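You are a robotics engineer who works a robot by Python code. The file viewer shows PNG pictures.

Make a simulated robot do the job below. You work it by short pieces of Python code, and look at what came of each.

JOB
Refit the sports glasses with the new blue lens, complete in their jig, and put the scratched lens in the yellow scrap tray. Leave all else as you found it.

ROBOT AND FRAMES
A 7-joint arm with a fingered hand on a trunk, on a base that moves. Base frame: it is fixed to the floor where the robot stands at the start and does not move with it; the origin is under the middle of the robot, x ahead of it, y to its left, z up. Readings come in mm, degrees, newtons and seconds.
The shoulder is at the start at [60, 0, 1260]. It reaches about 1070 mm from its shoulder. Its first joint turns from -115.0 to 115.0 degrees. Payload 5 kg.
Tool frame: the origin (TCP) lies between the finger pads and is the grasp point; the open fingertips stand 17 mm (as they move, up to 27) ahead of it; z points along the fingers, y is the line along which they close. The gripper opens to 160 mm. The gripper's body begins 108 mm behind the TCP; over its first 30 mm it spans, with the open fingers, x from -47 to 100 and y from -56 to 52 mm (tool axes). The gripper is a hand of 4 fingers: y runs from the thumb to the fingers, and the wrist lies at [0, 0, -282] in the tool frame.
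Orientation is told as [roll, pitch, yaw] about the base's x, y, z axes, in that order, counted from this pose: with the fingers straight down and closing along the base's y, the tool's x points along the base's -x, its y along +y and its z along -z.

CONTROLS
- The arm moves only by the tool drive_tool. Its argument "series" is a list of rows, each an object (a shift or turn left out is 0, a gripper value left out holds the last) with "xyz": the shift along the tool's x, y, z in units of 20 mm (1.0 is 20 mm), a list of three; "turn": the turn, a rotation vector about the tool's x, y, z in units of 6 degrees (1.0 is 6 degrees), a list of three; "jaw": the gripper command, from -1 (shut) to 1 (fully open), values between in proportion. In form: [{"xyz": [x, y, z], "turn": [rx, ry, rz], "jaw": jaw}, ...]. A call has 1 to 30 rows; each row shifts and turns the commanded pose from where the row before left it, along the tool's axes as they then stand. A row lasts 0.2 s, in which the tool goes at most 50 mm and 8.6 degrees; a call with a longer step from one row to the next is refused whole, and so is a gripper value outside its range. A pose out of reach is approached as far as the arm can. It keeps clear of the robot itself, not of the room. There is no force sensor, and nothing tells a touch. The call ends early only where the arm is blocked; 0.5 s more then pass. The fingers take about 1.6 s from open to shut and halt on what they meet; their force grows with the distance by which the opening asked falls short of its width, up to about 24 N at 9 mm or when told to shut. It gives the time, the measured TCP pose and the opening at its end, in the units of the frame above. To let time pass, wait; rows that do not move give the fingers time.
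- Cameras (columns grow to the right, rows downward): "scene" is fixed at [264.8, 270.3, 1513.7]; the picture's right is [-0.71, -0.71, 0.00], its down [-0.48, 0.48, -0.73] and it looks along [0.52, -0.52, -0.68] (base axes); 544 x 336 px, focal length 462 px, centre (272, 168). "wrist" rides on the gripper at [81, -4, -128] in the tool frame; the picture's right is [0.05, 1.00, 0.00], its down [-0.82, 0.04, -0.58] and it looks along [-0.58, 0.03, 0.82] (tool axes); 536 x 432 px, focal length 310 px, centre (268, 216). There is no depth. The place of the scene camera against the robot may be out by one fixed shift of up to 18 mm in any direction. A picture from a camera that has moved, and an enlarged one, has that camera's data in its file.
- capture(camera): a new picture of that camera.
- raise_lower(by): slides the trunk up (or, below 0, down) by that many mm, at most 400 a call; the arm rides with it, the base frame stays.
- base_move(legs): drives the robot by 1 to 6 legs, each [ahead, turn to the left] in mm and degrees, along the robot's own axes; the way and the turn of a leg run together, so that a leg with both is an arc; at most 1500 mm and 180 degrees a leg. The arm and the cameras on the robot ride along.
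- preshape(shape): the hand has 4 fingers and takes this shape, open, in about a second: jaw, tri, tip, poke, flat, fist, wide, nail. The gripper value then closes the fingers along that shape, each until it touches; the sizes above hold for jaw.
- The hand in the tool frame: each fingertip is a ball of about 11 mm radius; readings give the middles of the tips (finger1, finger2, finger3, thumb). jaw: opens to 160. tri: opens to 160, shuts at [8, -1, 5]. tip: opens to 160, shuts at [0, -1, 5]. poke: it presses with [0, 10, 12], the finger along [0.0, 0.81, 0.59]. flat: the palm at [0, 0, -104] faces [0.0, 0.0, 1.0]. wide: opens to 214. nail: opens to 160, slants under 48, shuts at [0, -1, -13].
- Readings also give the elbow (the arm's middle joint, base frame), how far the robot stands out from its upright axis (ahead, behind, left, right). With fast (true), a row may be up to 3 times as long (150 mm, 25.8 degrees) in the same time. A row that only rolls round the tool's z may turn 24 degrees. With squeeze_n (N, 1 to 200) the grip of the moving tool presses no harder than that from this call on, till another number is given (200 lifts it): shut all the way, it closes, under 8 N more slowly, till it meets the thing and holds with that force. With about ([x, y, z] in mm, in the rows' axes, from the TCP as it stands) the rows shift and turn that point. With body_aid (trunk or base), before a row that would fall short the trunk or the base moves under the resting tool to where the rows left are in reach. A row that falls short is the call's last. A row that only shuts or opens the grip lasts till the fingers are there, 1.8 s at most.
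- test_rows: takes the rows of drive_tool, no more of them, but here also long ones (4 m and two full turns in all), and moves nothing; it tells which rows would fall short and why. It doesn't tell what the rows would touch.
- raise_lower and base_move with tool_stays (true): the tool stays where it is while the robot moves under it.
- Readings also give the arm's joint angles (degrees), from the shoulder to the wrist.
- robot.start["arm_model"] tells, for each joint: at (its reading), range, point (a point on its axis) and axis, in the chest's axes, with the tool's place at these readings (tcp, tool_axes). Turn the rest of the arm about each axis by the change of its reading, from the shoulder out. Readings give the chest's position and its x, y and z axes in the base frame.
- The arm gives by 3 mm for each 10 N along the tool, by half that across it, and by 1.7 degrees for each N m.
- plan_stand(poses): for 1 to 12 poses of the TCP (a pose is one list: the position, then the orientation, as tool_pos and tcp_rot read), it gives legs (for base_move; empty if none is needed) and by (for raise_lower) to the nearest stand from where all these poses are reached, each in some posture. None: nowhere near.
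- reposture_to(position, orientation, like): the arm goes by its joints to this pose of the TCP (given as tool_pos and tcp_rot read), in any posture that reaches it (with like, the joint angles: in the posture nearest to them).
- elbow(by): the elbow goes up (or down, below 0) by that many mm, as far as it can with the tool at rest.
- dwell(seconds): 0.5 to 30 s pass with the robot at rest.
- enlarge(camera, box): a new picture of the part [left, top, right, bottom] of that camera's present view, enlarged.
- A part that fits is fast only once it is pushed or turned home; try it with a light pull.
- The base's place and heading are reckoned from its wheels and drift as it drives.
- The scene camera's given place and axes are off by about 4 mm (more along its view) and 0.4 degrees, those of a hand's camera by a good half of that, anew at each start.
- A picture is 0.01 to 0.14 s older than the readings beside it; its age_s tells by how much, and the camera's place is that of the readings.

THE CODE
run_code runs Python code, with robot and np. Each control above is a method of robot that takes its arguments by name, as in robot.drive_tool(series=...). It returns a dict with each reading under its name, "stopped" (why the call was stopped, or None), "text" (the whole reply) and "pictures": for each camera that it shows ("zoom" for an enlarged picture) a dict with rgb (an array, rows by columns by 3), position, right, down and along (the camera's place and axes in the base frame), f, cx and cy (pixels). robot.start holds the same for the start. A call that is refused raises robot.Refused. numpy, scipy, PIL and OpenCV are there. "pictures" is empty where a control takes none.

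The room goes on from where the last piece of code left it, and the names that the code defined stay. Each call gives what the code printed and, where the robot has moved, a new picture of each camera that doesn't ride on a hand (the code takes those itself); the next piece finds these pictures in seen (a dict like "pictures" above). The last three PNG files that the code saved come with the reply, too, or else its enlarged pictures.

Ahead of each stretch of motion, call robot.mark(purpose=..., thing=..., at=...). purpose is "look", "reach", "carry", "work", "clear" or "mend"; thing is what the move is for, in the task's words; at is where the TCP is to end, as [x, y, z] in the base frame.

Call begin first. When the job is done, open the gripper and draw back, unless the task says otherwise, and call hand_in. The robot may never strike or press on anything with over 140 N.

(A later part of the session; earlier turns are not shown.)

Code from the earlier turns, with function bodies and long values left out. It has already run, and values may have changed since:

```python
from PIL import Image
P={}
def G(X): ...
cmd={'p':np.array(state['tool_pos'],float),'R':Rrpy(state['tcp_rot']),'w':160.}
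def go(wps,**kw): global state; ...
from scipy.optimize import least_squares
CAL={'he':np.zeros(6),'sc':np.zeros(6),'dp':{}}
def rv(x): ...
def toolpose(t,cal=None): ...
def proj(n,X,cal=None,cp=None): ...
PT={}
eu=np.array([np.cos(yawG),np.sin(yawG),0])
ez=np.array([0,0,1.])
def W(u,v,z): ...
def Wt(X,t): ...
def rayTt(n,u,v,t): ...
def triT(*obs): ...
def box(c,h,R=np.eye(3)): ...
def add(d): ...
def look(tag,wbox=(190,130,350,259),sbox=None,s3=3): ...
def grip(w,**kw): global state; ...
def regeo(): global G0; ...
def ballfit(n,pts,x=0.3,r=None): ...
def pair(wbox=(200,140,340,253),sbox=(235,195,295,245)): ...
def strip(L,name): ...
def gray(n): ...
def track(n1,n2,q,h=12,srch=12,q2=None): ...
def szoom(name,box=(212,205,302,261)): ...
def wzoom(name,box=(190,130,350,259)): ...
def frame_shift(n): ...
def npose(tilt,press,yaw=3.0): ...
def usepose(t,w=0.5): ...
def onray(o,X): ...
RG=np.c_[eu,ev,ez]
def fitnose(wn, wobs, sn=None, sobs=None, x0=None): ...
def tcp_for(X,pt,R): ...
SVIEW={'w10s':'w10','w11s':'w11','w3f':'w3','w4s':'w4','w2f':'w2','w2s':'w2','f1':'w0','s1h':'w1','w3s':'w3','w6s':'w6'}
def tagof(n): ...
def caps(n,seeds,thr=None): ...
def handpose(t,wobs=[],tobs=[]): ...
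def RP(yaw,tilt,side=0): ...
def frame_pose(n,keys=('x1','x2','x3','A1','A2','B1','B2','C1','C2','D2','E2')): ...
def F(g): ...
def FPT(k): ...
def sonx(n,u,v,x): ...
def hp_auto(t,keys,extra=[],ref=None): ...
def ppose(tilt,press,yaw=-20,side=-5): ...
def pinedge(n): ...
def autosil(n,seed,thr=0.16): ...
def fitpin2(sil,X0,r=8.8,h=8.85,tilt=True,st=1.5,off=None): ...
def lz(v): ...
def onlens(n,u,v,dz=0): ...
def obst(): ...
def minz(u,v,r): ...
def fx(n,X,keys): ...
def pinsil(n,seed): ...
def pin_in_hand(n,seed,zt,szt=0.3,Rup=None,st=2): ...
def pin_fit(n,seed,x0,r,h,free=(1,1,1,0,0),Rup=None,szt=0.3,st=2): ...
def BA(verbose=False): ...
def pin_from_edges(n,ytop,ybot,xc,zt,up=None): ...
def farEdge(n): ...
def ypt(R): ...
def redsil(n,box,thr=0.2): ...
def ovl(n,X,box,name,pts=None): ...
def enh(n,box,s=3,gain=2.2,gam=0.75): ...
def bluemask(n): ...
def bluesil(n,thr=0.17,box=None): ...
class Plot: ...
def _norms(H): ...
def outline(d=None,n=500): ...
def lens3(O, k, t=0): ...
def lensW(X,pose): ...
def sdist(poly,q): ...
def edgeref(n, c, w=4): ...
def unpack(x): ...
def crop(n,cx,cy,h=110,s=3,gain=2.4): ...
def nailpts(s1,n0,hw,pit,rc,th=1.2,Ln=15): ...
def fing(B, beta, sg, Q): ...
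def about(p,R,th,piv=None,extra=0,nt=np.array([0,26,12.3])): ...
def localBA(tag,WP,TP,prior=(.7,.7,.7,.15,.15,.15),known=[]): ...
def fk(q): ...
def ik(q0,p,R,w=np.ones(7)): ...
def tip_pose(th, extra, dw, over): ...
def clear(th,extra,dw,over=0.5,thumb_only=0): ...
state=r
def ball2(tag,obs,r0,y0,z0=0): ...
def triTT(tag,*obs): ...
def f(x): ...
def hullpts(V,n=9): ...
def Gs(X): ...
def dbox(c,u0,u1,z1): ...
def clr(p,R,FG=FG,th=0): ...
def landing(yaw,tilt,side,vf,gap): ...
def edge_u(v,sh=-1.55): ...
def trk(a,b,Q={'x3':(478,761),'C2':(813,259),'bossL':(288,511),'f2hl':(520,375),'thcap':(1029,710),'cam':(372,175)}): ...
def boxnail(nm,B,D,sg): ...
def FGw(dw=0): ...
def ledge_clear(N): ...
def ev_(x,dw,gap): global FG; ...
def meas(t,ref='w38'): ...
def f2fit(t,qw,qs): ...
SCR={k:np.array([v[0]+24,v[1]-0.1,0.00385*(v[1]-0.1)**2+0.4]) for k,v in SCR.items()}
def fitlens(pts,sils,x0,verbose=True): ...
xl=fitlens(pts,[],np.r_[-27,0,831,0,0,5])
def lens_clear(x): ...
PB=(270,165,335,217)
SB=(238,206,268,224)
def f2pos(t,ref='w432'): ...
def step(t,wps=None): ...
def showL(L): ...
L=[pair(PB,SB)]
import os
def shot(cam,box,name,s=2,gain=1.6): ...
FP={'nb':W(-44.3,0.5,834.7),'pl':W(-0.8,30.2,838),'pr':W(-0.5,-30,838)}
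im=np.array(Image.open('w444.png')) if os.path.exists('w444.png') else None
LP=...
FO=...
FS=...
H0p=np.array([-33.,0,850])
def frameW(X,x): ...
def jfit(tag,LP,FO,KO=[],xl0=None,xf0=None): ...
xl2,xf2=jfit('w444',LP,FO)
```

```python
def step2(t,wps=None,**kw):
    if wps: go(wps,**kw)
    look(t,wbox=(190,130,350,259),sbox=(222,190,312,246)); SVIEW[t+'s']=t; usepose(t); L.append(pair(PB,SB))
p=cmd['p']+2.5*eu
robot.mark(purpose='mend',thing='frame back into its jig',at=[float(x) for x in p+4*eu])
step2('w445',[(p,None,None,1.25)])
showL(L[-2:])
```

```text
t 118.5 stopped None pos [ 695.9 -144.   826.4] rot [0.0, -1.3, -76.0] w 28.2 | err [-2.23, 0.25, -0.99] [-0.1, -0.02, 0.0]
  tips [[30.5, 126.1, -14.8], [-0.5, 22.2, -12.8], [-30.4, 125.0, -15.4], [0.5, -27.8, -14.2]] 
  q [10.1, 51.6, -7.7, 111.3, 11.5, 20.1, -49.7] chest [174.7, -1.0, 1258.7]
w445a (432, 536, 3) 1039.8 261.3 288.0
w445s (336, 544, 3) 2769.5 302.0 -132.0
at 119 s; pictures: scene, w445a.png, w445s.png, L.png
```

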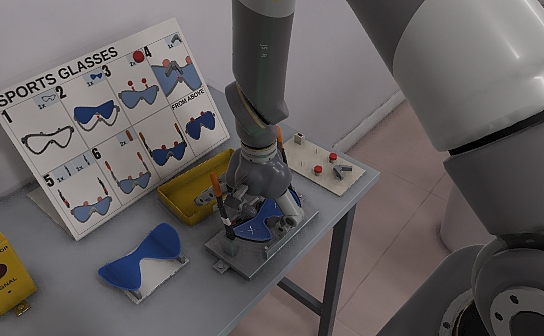

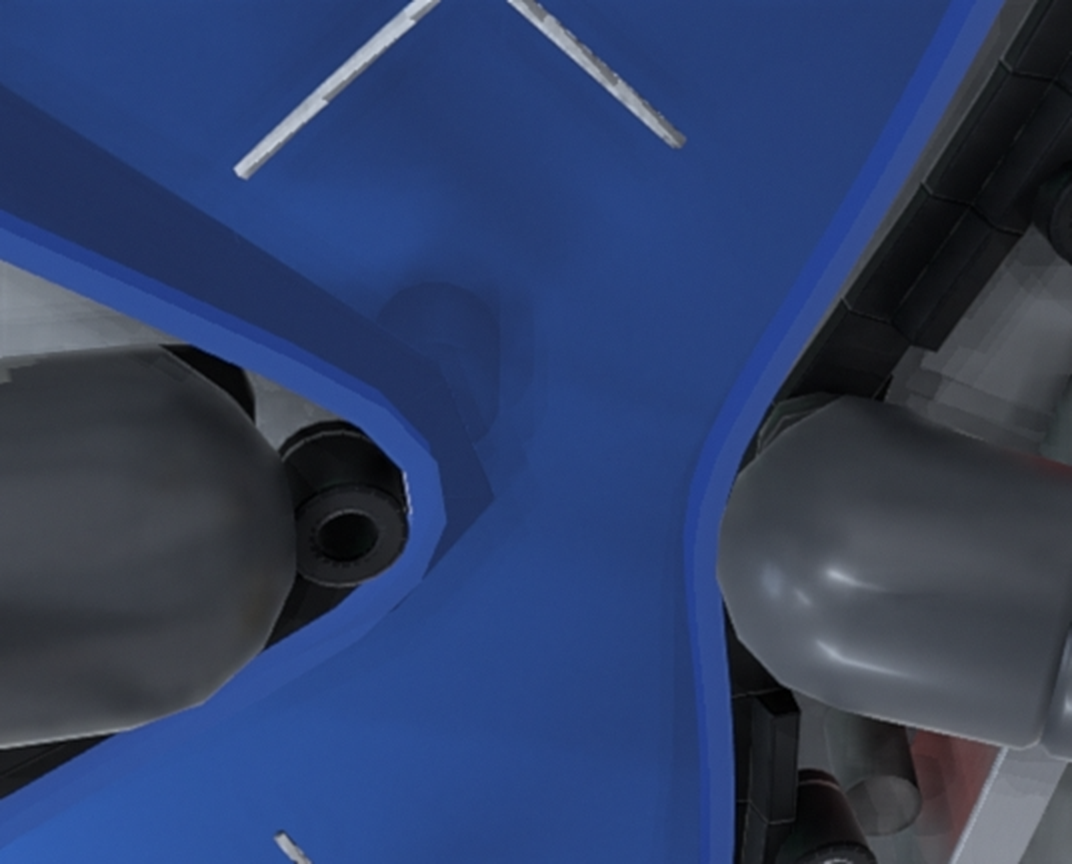

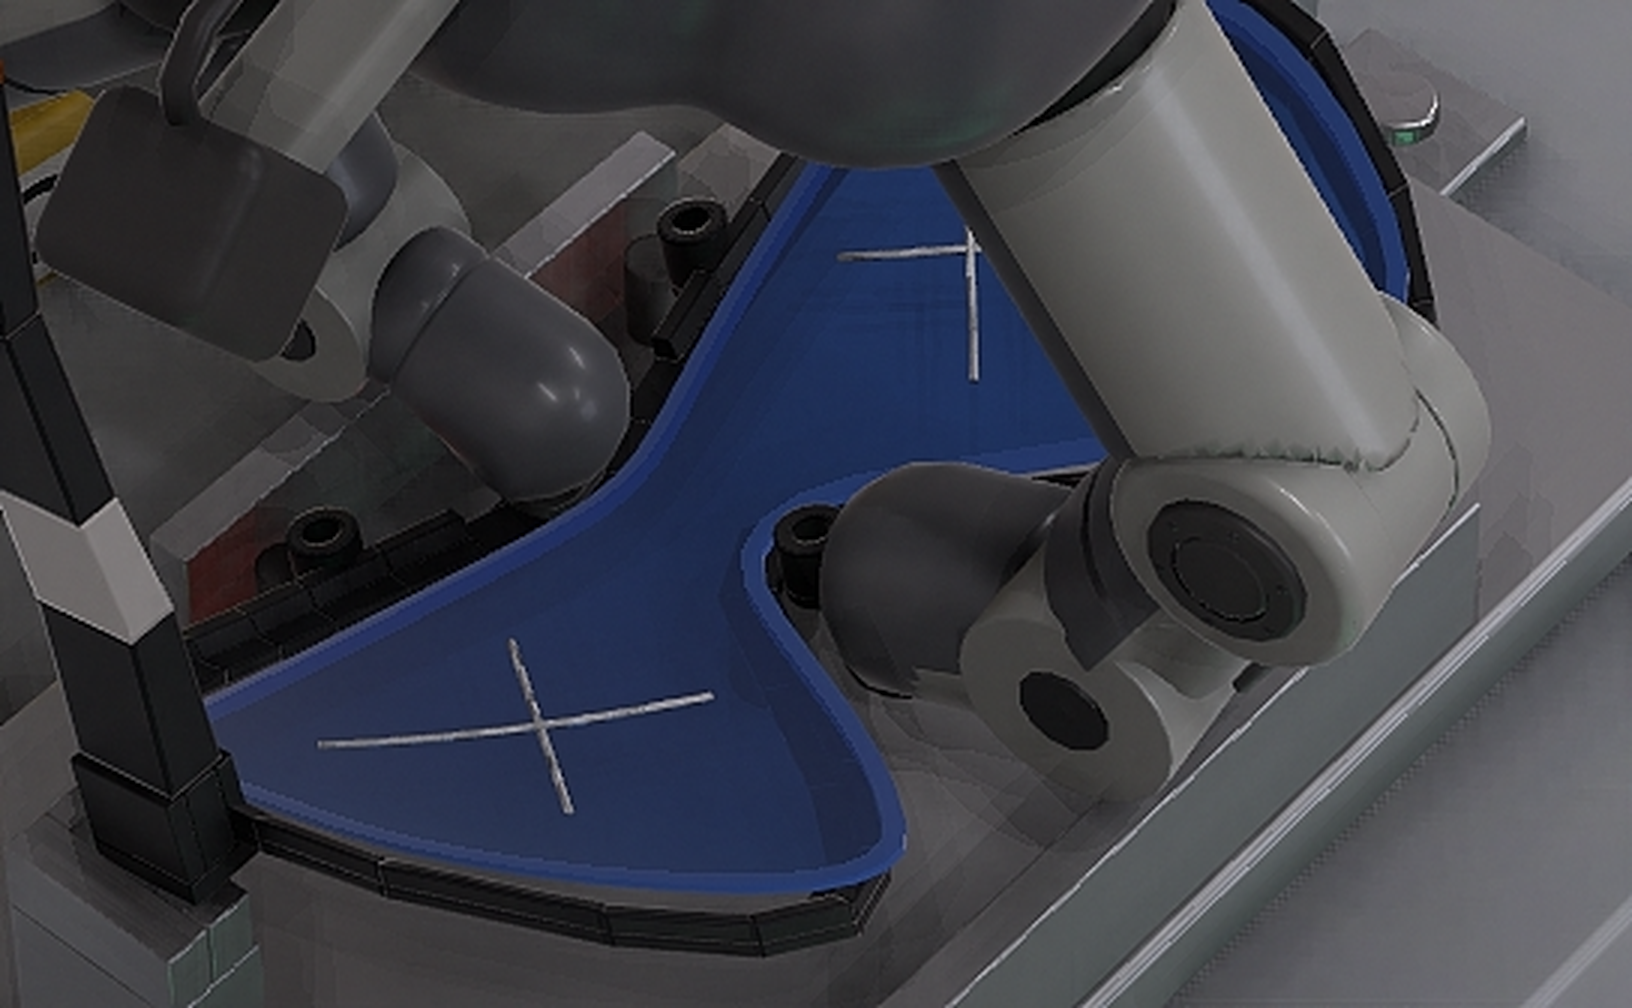

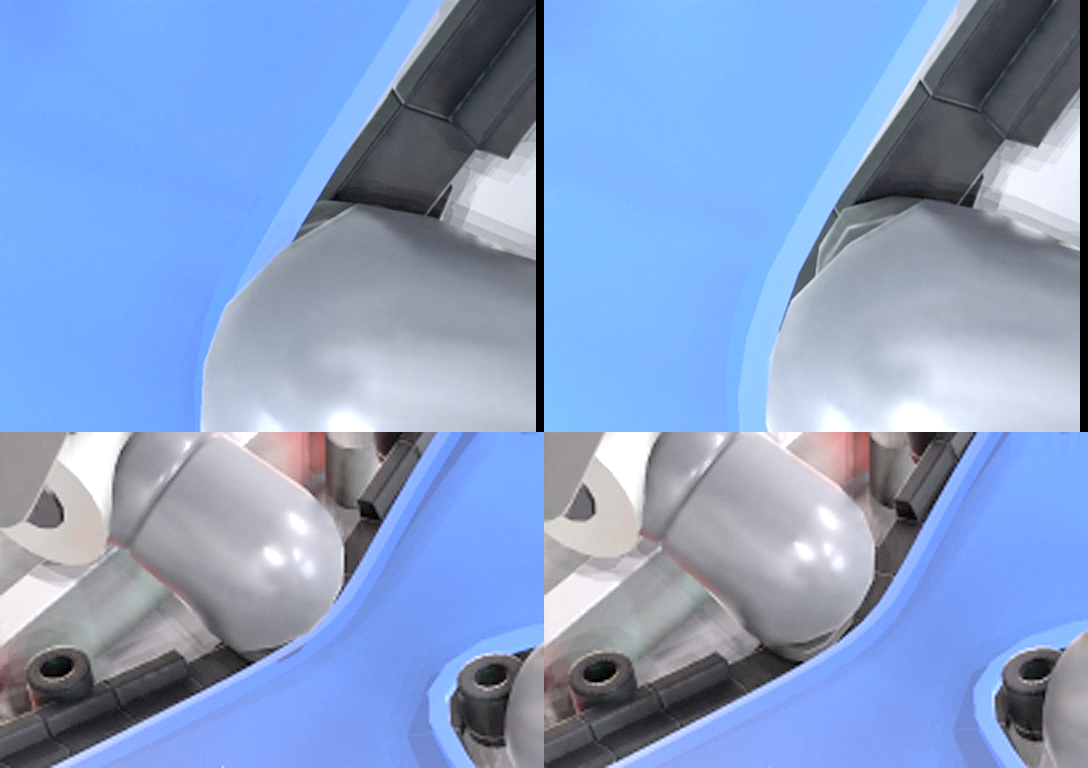

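```python
def retrack(obs,t0,t1,h=10,srch=14):
    out=[]
    for k,n,u,v in obs:
        n1=n.replace(t0,t1)
        if n1 not in P: continue
        try:
            d,sc=track(n,n1,(u,v),h=h if P[n]['s']==3 or n==t0 else 22,srch=srch if n!=t0+'a' else 30)
        except Exception as e:
            continue
        s=P[n]['s']
        if sc>0.7: out.append((k,n1,u+d[0]*s,v+d[1]*s))
        else: print('lost',k,n,sc)
    return out
def extra(t):
    shot('scene',(195,120,335,290),t+'t',3); SVIEW[t+'t']=t
    shot('scene',(215,222,275,259),t+'u',3); SVIEW[t+'u']=t
def report(xl_,xf_):
    print({k:G(frameW(FS[k],xf_)) for k in ('nb','pl','pr')})
    print({nm:G(frameW(X,xf_))-X for nm,X in (('hingeL',np.array([-39.,80,852])),('hingeR',np.array([-39.,-80,852])))})
    print({nm:G(lensW(np.array([X],float),xl_)[0]) for nm,X in (('back',[11.8,0,0]),('apex',[-12,0,0]),('tipL',[-62.5,46,8.5]),('tipR',[-62.5,-46,8.5]))})
extra('w445')
LP5=retrack(LP,'w444','w445'); FO5=retrack(FO,'w444','w445')
report(xl2,xf2)
xl3,xf3=jfit('w445',LP5,FO5,xl0=xl2,xf0=xf2); report(xl3,xf3)
for n in ('w445t_e.png','w445u_e.png'): Image.open(n).copy().save(n)
```

```text
w445t (336, 544, 3) 912.3 285.8 94.9
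w445u (336, 544, 3) 4185.0 516.8 -489.3
{'nb': array([-49.59,   1.04, 845.17]), 'pl': array([ -5.57,  29.63, 838.79]), 'pr': array([ -6.7 , -30.66, 838.65])}
{'hingeL': array([0.12, 0.37, 8.74]), 'hingeR': array([-3.48,  0.41,  9.31])}
{'back': array([-23.05,   2.23, 836.18]), 'apex': array([-45.96,   0.96, 842.49]), 'tipL': array([-94.66,  44.18, 864.82]), 'tipR': array([-89.98, -47.68, 863.34])}
hand [-37.44   1.4  826.85] [-0.71 -0.67 -0.04  0.01 -0.08  0.02]
lens [-33.76   0.84 838.41   0.58  16.24   3.91] [0.42 0.48 0.71 0.18 0.36 0.12]
frame [-1.43 -0.31  7.45  0.08 12.9   0.2 ] [0.45 0.52 0.75 0.3  0.34 0.25]
[ 1. -2.  1.  5. -1. -0. -0.  0. -3. -1. -1. -2.  3.  1.  1. -2. -3. -2. -0.  2.  0.  1. -0.  0.  1.  0. -3. -1.  0. -0. -0. -2. -0. -0.  1.  0.  3. -1.  2.
  0.  1.  0. -2.  1.  2. -1. -2.  1.  1.  0. -0.  1. -0. -0.  1.  2.  1.  5.  2. -1. -5.  2.]
{'nb': array([-48.89,   0.17, 844.96]), 'pl': array([ -5.67,  29.92, 838.38]), 'pr': array([ -5.25, -30.38, 837.91])}
{'hingeL': array([-1.09, -0.33,  8.88]), 'hingeR': array([-0.57, -0.33,  8.59])}
{'back': array([-22.46,   1.65, 835.12]), 'apex': array([-45.25,   0.01, 841.76]), 'tipL': array([-94.27,  42.43, 864.92]), 'tipR': array([-88.21, -49.35, 863.12])}
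at 119 s; pictures: w445u.png, w445t_e.png, w445u_e.png
```

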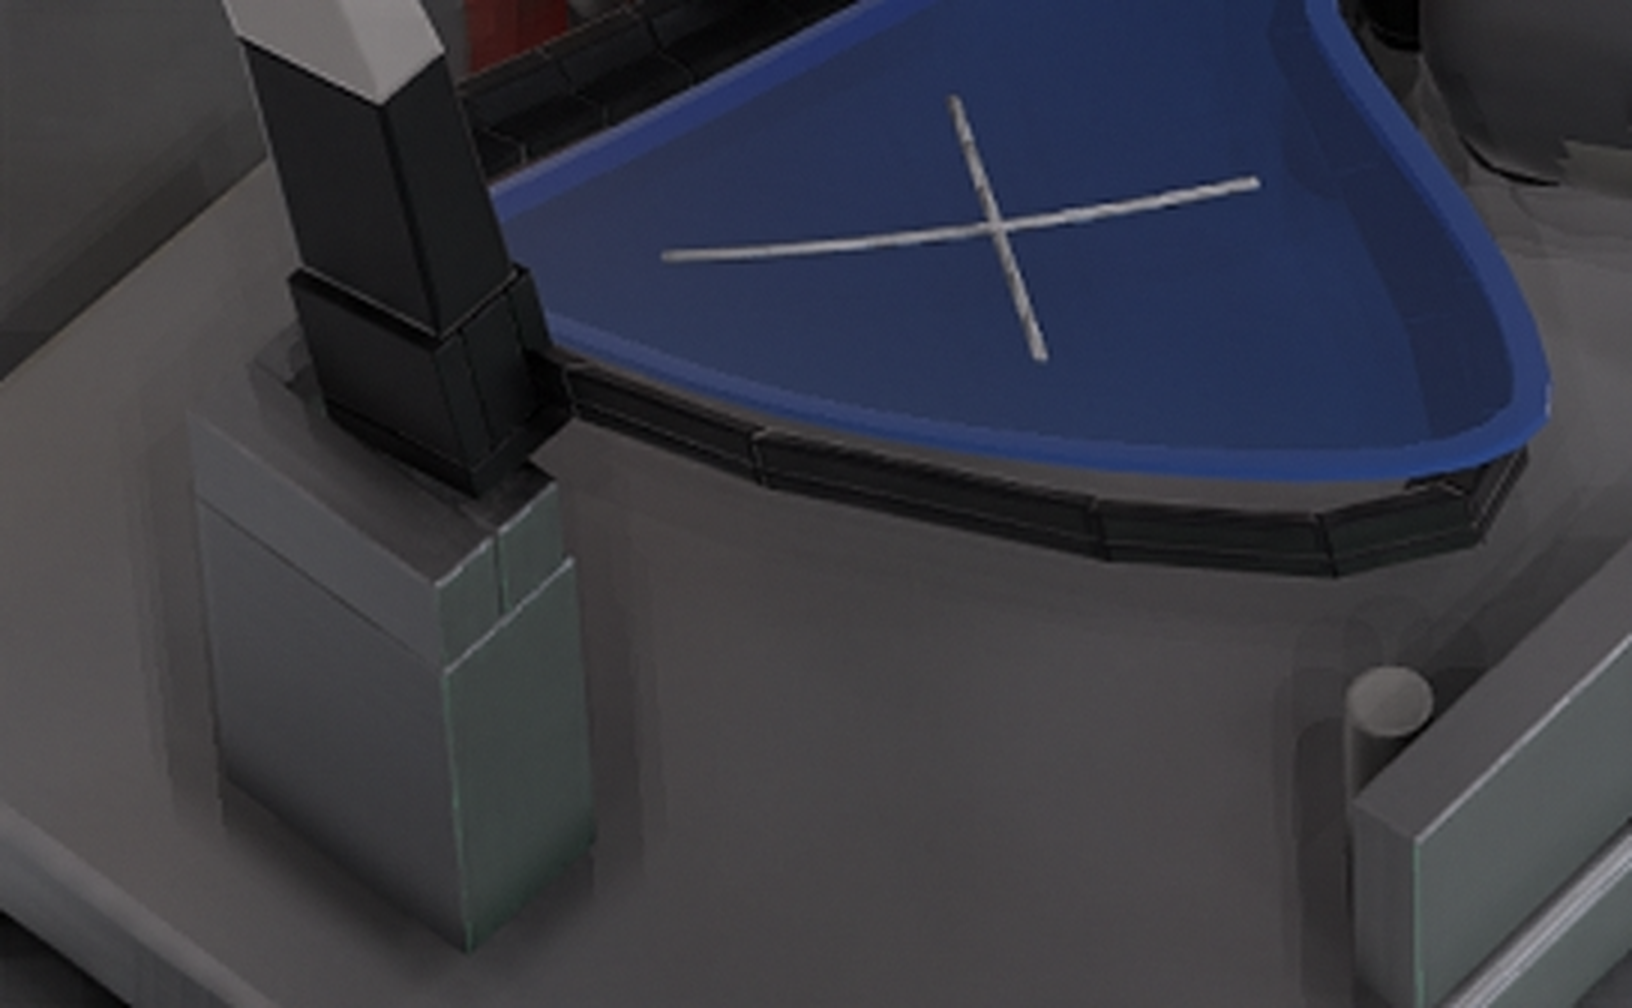

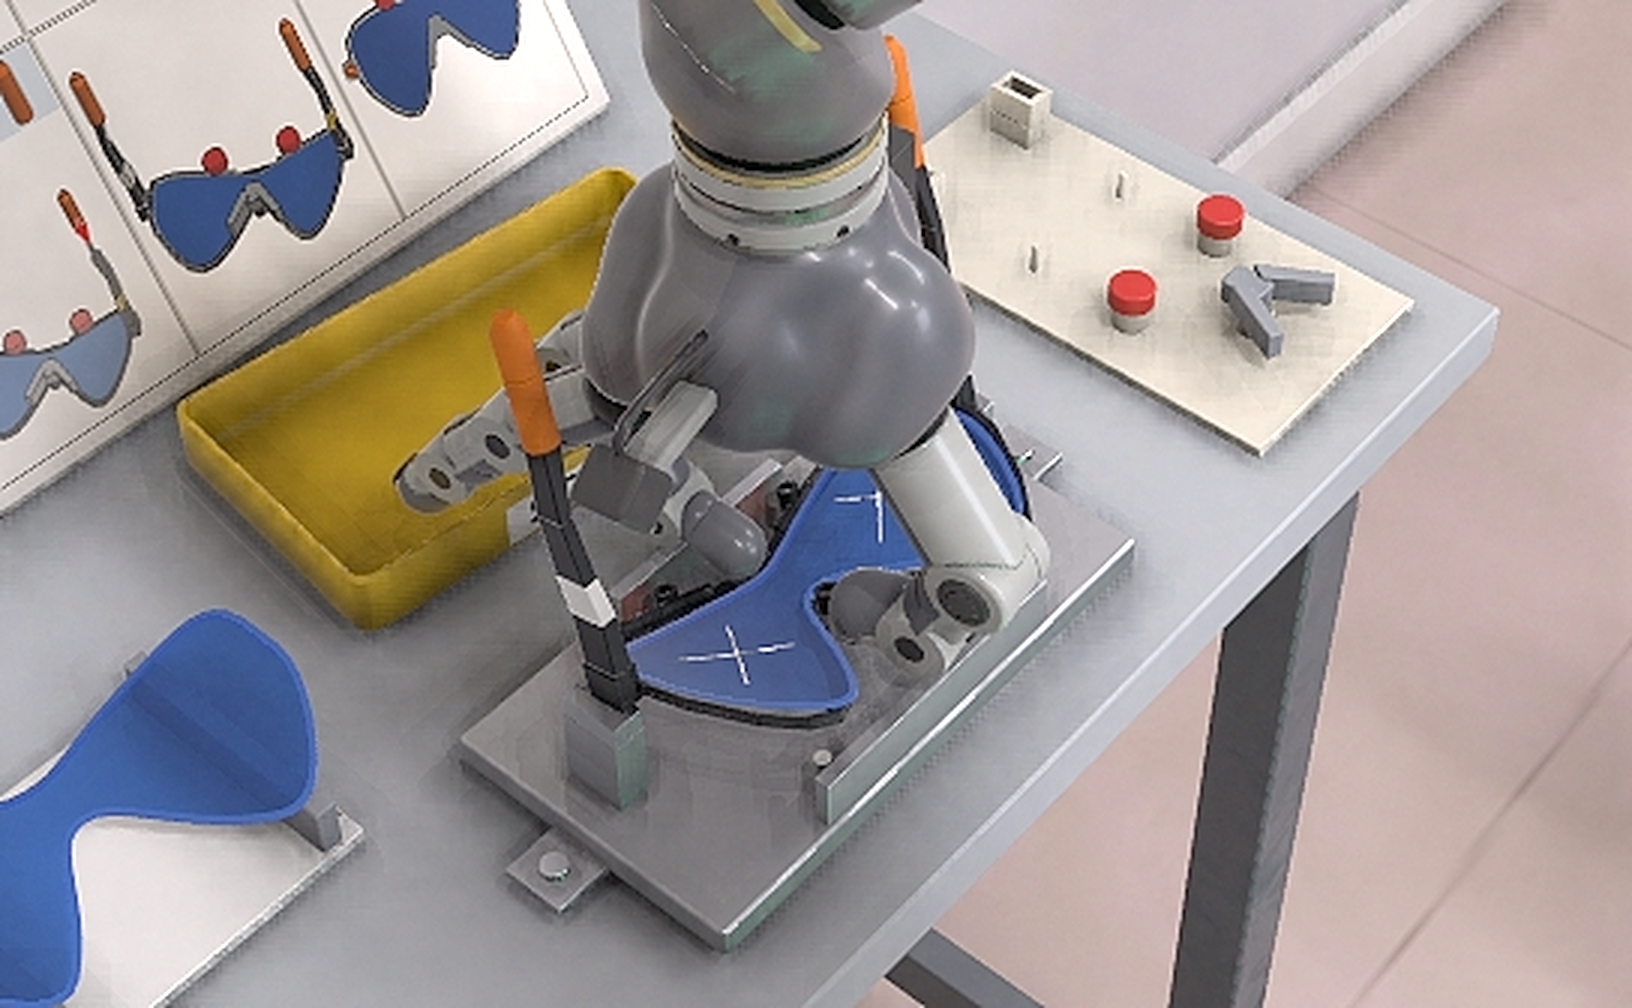

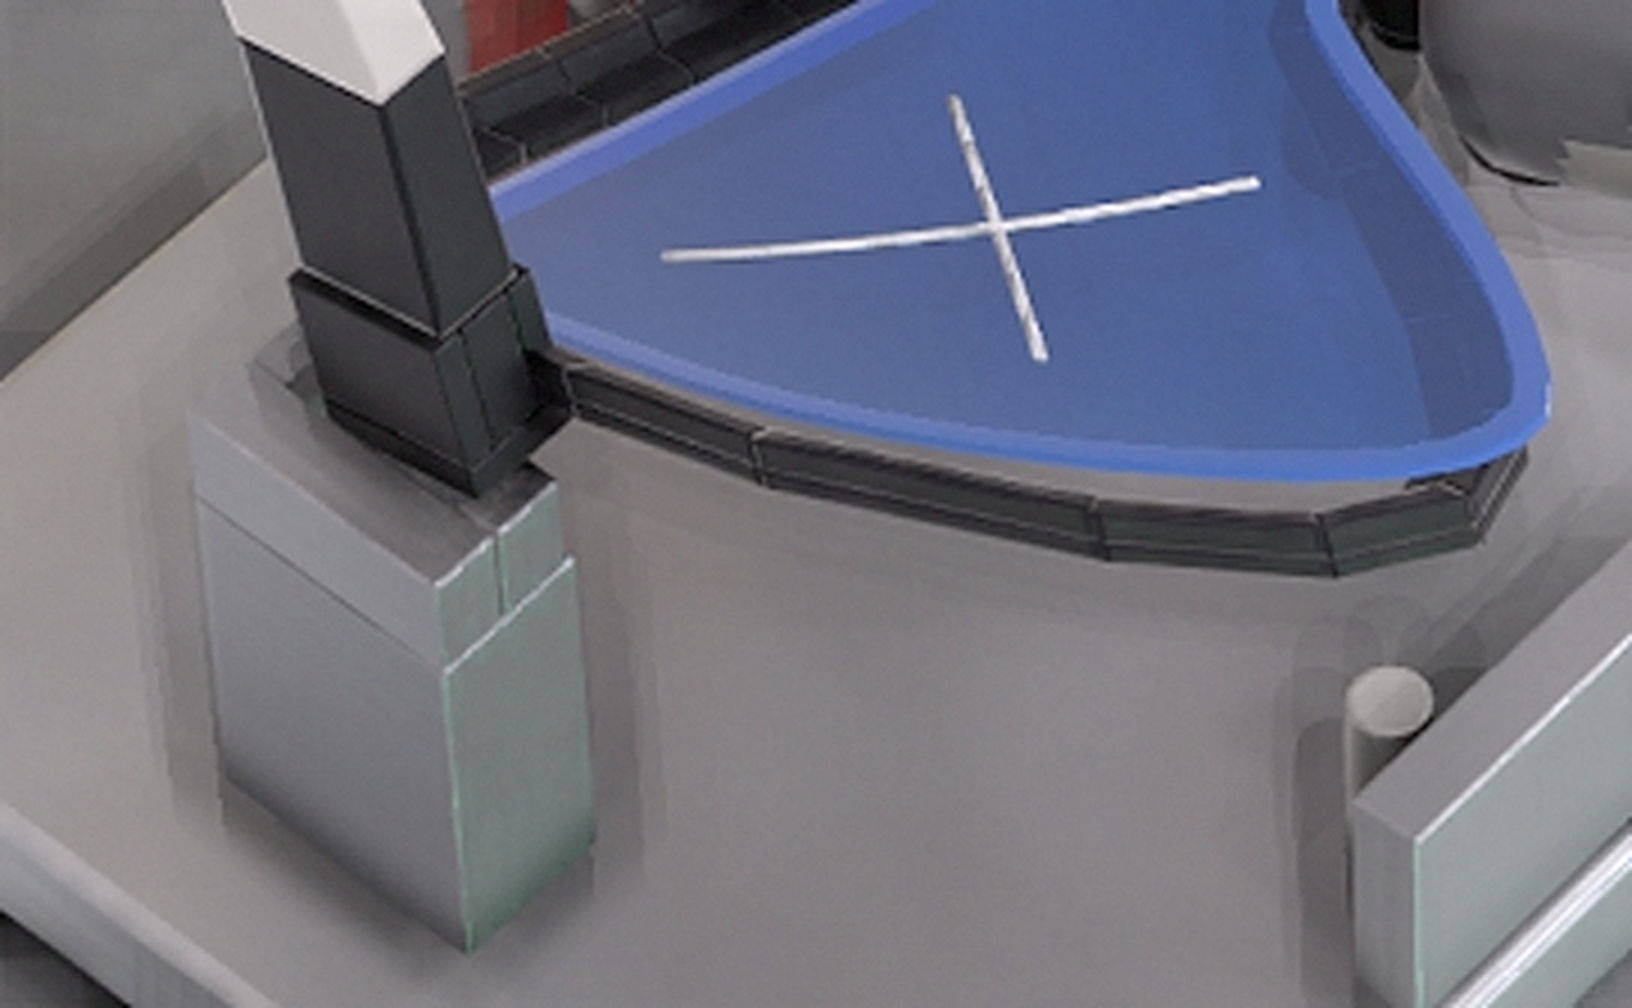

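```python
p1=cmd['p']+2.0*ez-0.5*eu; p2=p1+1.5*eu
robot.mark(purpose='mend',thing='frame back into its jig',at=[float(x) for x in p2])
step2('w446',[(p1,None,None,1.1),(p2,None,None,1.5)])
extra('w446')
LP6=retrack(LP5,'w445','w446'); FO6=retrack(FO5,'w445','w446')
xl4,xf4=jfit('w446',LP6,FO6,xl0=xl3,xf0=xf3); report(xl4,xf4)
for n in ('w446a.png','w446s.png','w446u_e.png'): Image.open(n).copy().save(n)
```

```text
t 119.5 stopped None pos [ 696.7 -144.5  829.3] rot [0.0, -1.3, -76.0] w 29.7 | err [-2.43, -0.33, -0.09] [-0.1, -0.02, 0.0]
  tips [[30.5, 126.1, -14.8], [0.5, 24.7, -11.8], [-30.4, 125.0, -15.4], [-0.1, -28.1, -14.1]] 
  q [10.0, 51.4, -7.8, 111.3, 11.4, 20.4, -49.7] chest [174.6, -1.0, 1258.7]
w446a (432, 536, 3) 1039.8 261.3 288.0
w446s (336, 544, 3) 2769.5 302.0 -132.0
w446t (336, 544, 3) 912.3 285.8 94.9
w446u (336, 544, 3) 4185.0 516.8 -489.3
hand [-36.84   1.74 828.64] [-1.04 -0.06 -0.71 -0.01 -0.07 -0.06]
lens [-33.63   0.95 839.08   0.66  17.1    3.56] [0.47 0.52 0.77 0.18 0.36 0.15]
frame [-1.01 -0.11  8.05 -0.19 13.94  0.1 ] [0.49 0.56 0.82 0.31 0.34 0.24]
[  1.  -1.   1.   4.  -2.  -1.   1.   0.  -3.  -1. -19.  -1.   2.   1.   2.  -3.   0.   1.  -2.   1.   1.   0.   0.  -1.   2.   0.  -4.  -2.   0.   1.  -0.
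  -2.  -1.  -0.   1.  -0.   3.  -1.   1.   0.   1.   0.  -2.   0.   1.  -1.  -1.   1.   1.   1.  -0.   0.  -0.  -0.   1.   2.   1.   5.   1.  -2.  -5.   2.]
{'nb': array([-48.69,   0.32, 845.83]), 'pl': array([ -5.57,  29.99, 838.32]), 'pr': array([ -5.22, -30.31, 838.13])}
{'hingeL': array([-0.52, -0.11,  9.2 ]), 'hingeR': array([-0.18, -0.11,  9.68])}
{'back': array([-22.37,   1.69, 835.62]), 'apex': array([-45.07,   0.19, 842.61]), 'tipL': array([-93.48,  42.91, 866.5 ]), 'tipR': array([-88.01, -48.91, 864.61])}
at 120 s; pictures: scene, w446a.png, w446s.png, w446u_e.png
```

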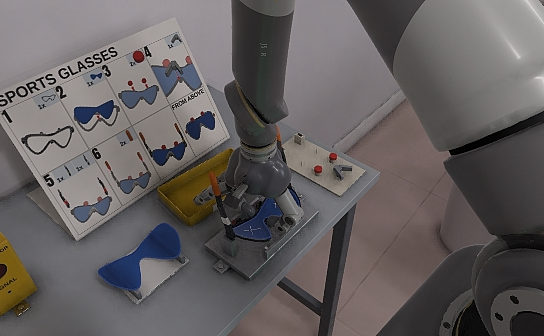

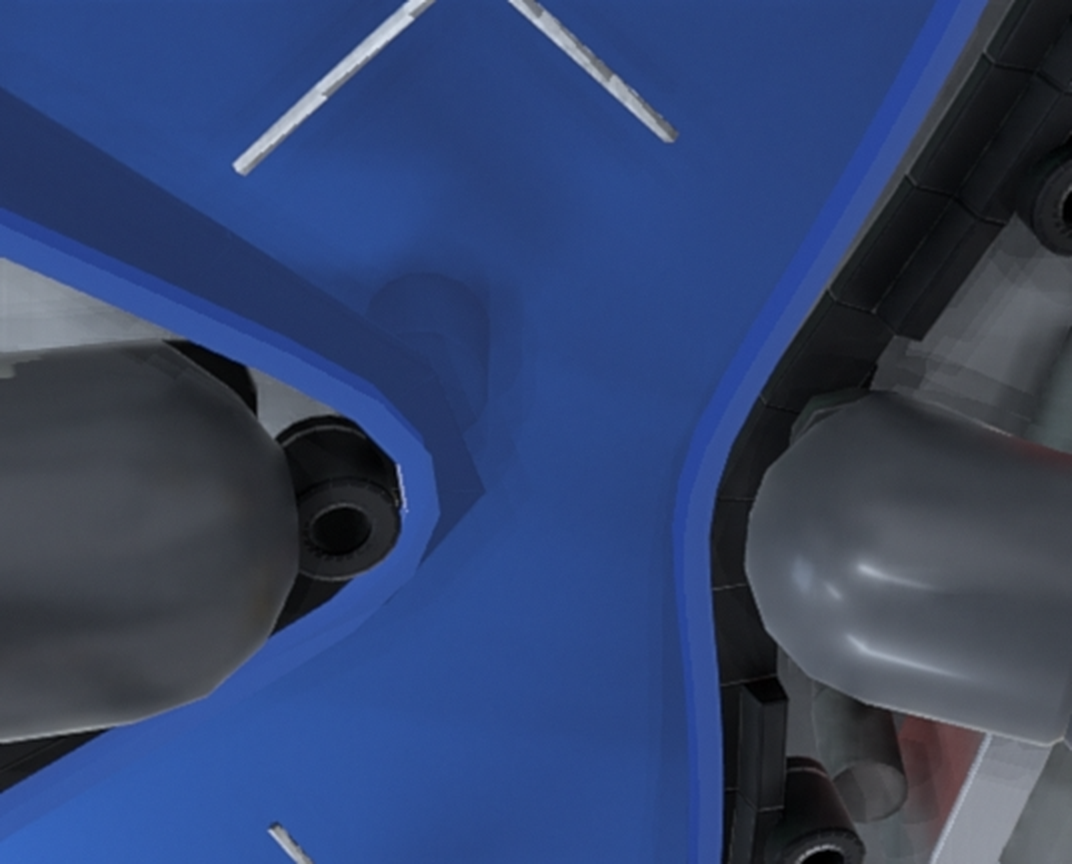

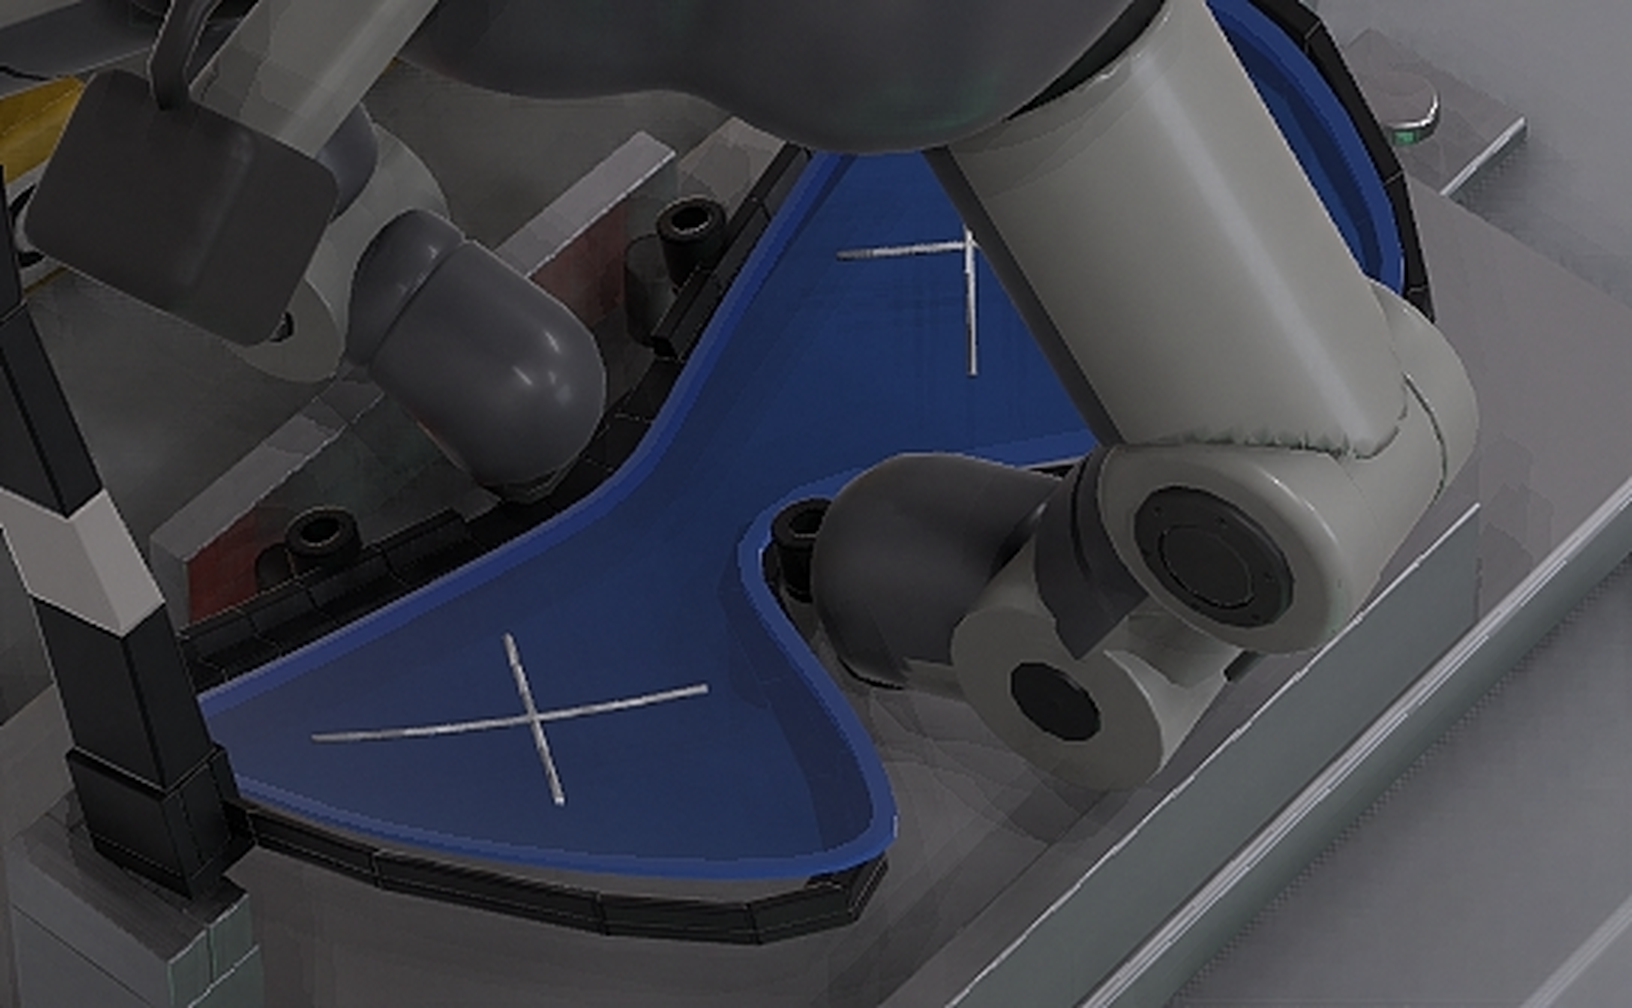

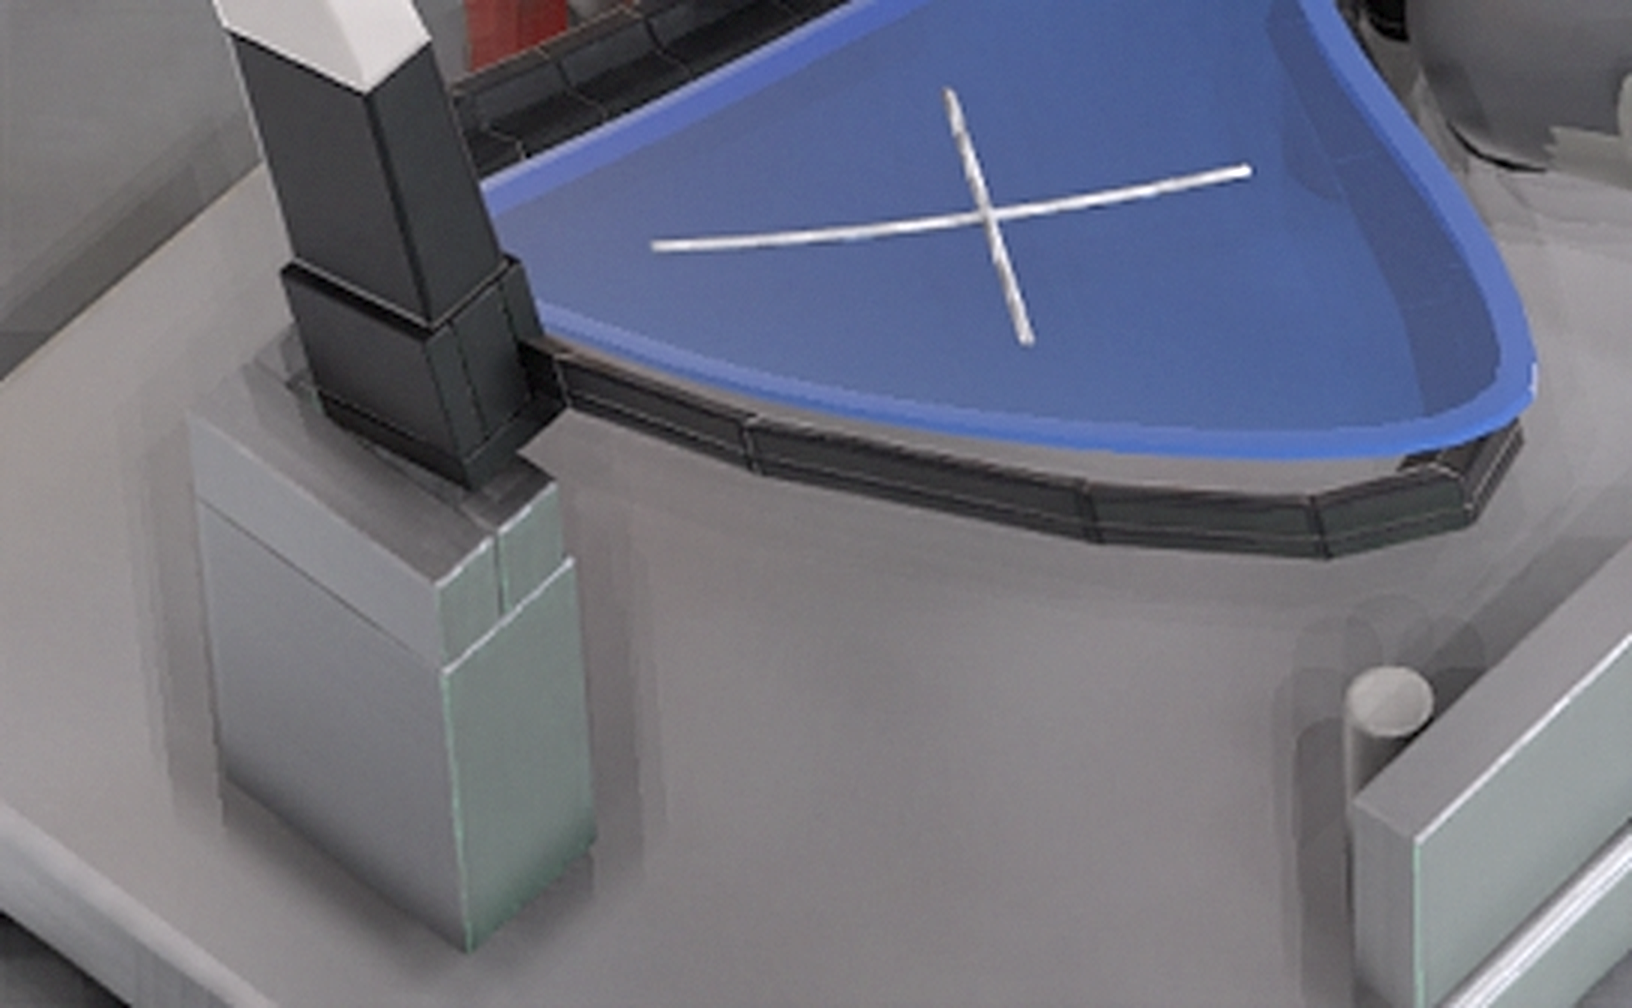

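```python
p1=cmd['p']-2.5*ez-1.8*eu; p2=p1-2.8*eu
robot.mark(purpose='mend',thing='frame back into its jig',at=[float(x) for x in p2])
step2('w447',[(p1,None,None,1.6),(p2,None,25.0,3.0),(p2,None,None,1),(p2,None,None,1)],squeeze_n=4)
extra('w447')
LP7=retrack([o for o in LP6 if o[0]!='C2' or o[1]!='w446s'],'w446','w447'); FO7=retrack(FO6,'w446','w447')
xl5,xf5=jfit('w447',LP7,FO7,xl0=xl4,xf0=xf4); report(xl5,xf5)
for n in ('w447a.png','w447s.png','w447u_e.png'): Image.open(n).copy().save(n)
```

```text
t 121.0 stopped None pos [ 694.4 -145.3  827.8] rot [0.4, -1.2, -76.1] w 25.7 | err [-0.15, -0.73, 0.91] [0.1, -0.39, -0.09]
  tips [[30.1, 117.9, -10.1], [0.0, 24.3, -11.1], [-30.2, 117.1, -8.3], [0.5, -25.7, -14.5]] 
  q [10.9, 51.3, -7.1, 112.1, 11.8, 19.2, -49.9] chest [174.7, -0.9, 1258.7]
w447a (432, 536, 3) 1039.8 261.3 288.0
w447s (336, 544, 3) 2769.5 302.0 -132.0
w447t (336, 544, 3) 912.3 285.8 94.9
w447u (336, 544, 3) 4185.0 516.8 -489.3
hand [-40.43   0.98 826.76] [-1.11 -0.53 -0.59  0.02 -0.11 -0.03]
lens [-34.35   0.63 838.14   0.62  17.51   3.64] [0.47 0.53 0.78 0.19 0.38 0.14]
frame [-1.63 -0.47  6.85 -0.13 13.95  0.61] [0.5  0.58 0.85 0.35 0.38 0.25]
[  1.  -1.  -1.   5.  -0.  -0.  -0.  -0.  -4.  -1.   2.   0.  -0.  -4.  -0.  -0.   0.   2.   0.   0.  -1.   0.   1.   0.  -3.  -1.   1.   1.  -1.  -3.  -1.
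  -1.   0.  -0.   4.  -1.   2.  -0.   1.   0.  -2.   1.   0.  -1.  -1.   2.   2.   1.  -0.  -0.  -0.  -1.   1.   3.   2.   6.   2.  -4. -14.  -3.]
{'nb': array([-49.32,  -0.14, 844.63]), 'pl': array([ -6.46,  29.92, 837.17]), 'pr': array([ -5.59, -30.37, 836.87])}
{'hingeL': array([-1.84, -0.52,  8.15]), 'hingeR': array([-0.11, -0.52,  8.32])}
{'back': array([-23.12,   1.39, 834.6 ]), 'apex': array([-45.77,  -0.13, 841.75]), 'tipL': array([-94.07,  42.52, 865.95]), 'tipR': array([-88.47, -49.29, 864.08])}
at 121 s; pictures: scene, w447a.png, w447s.png, w447u_e.png
```

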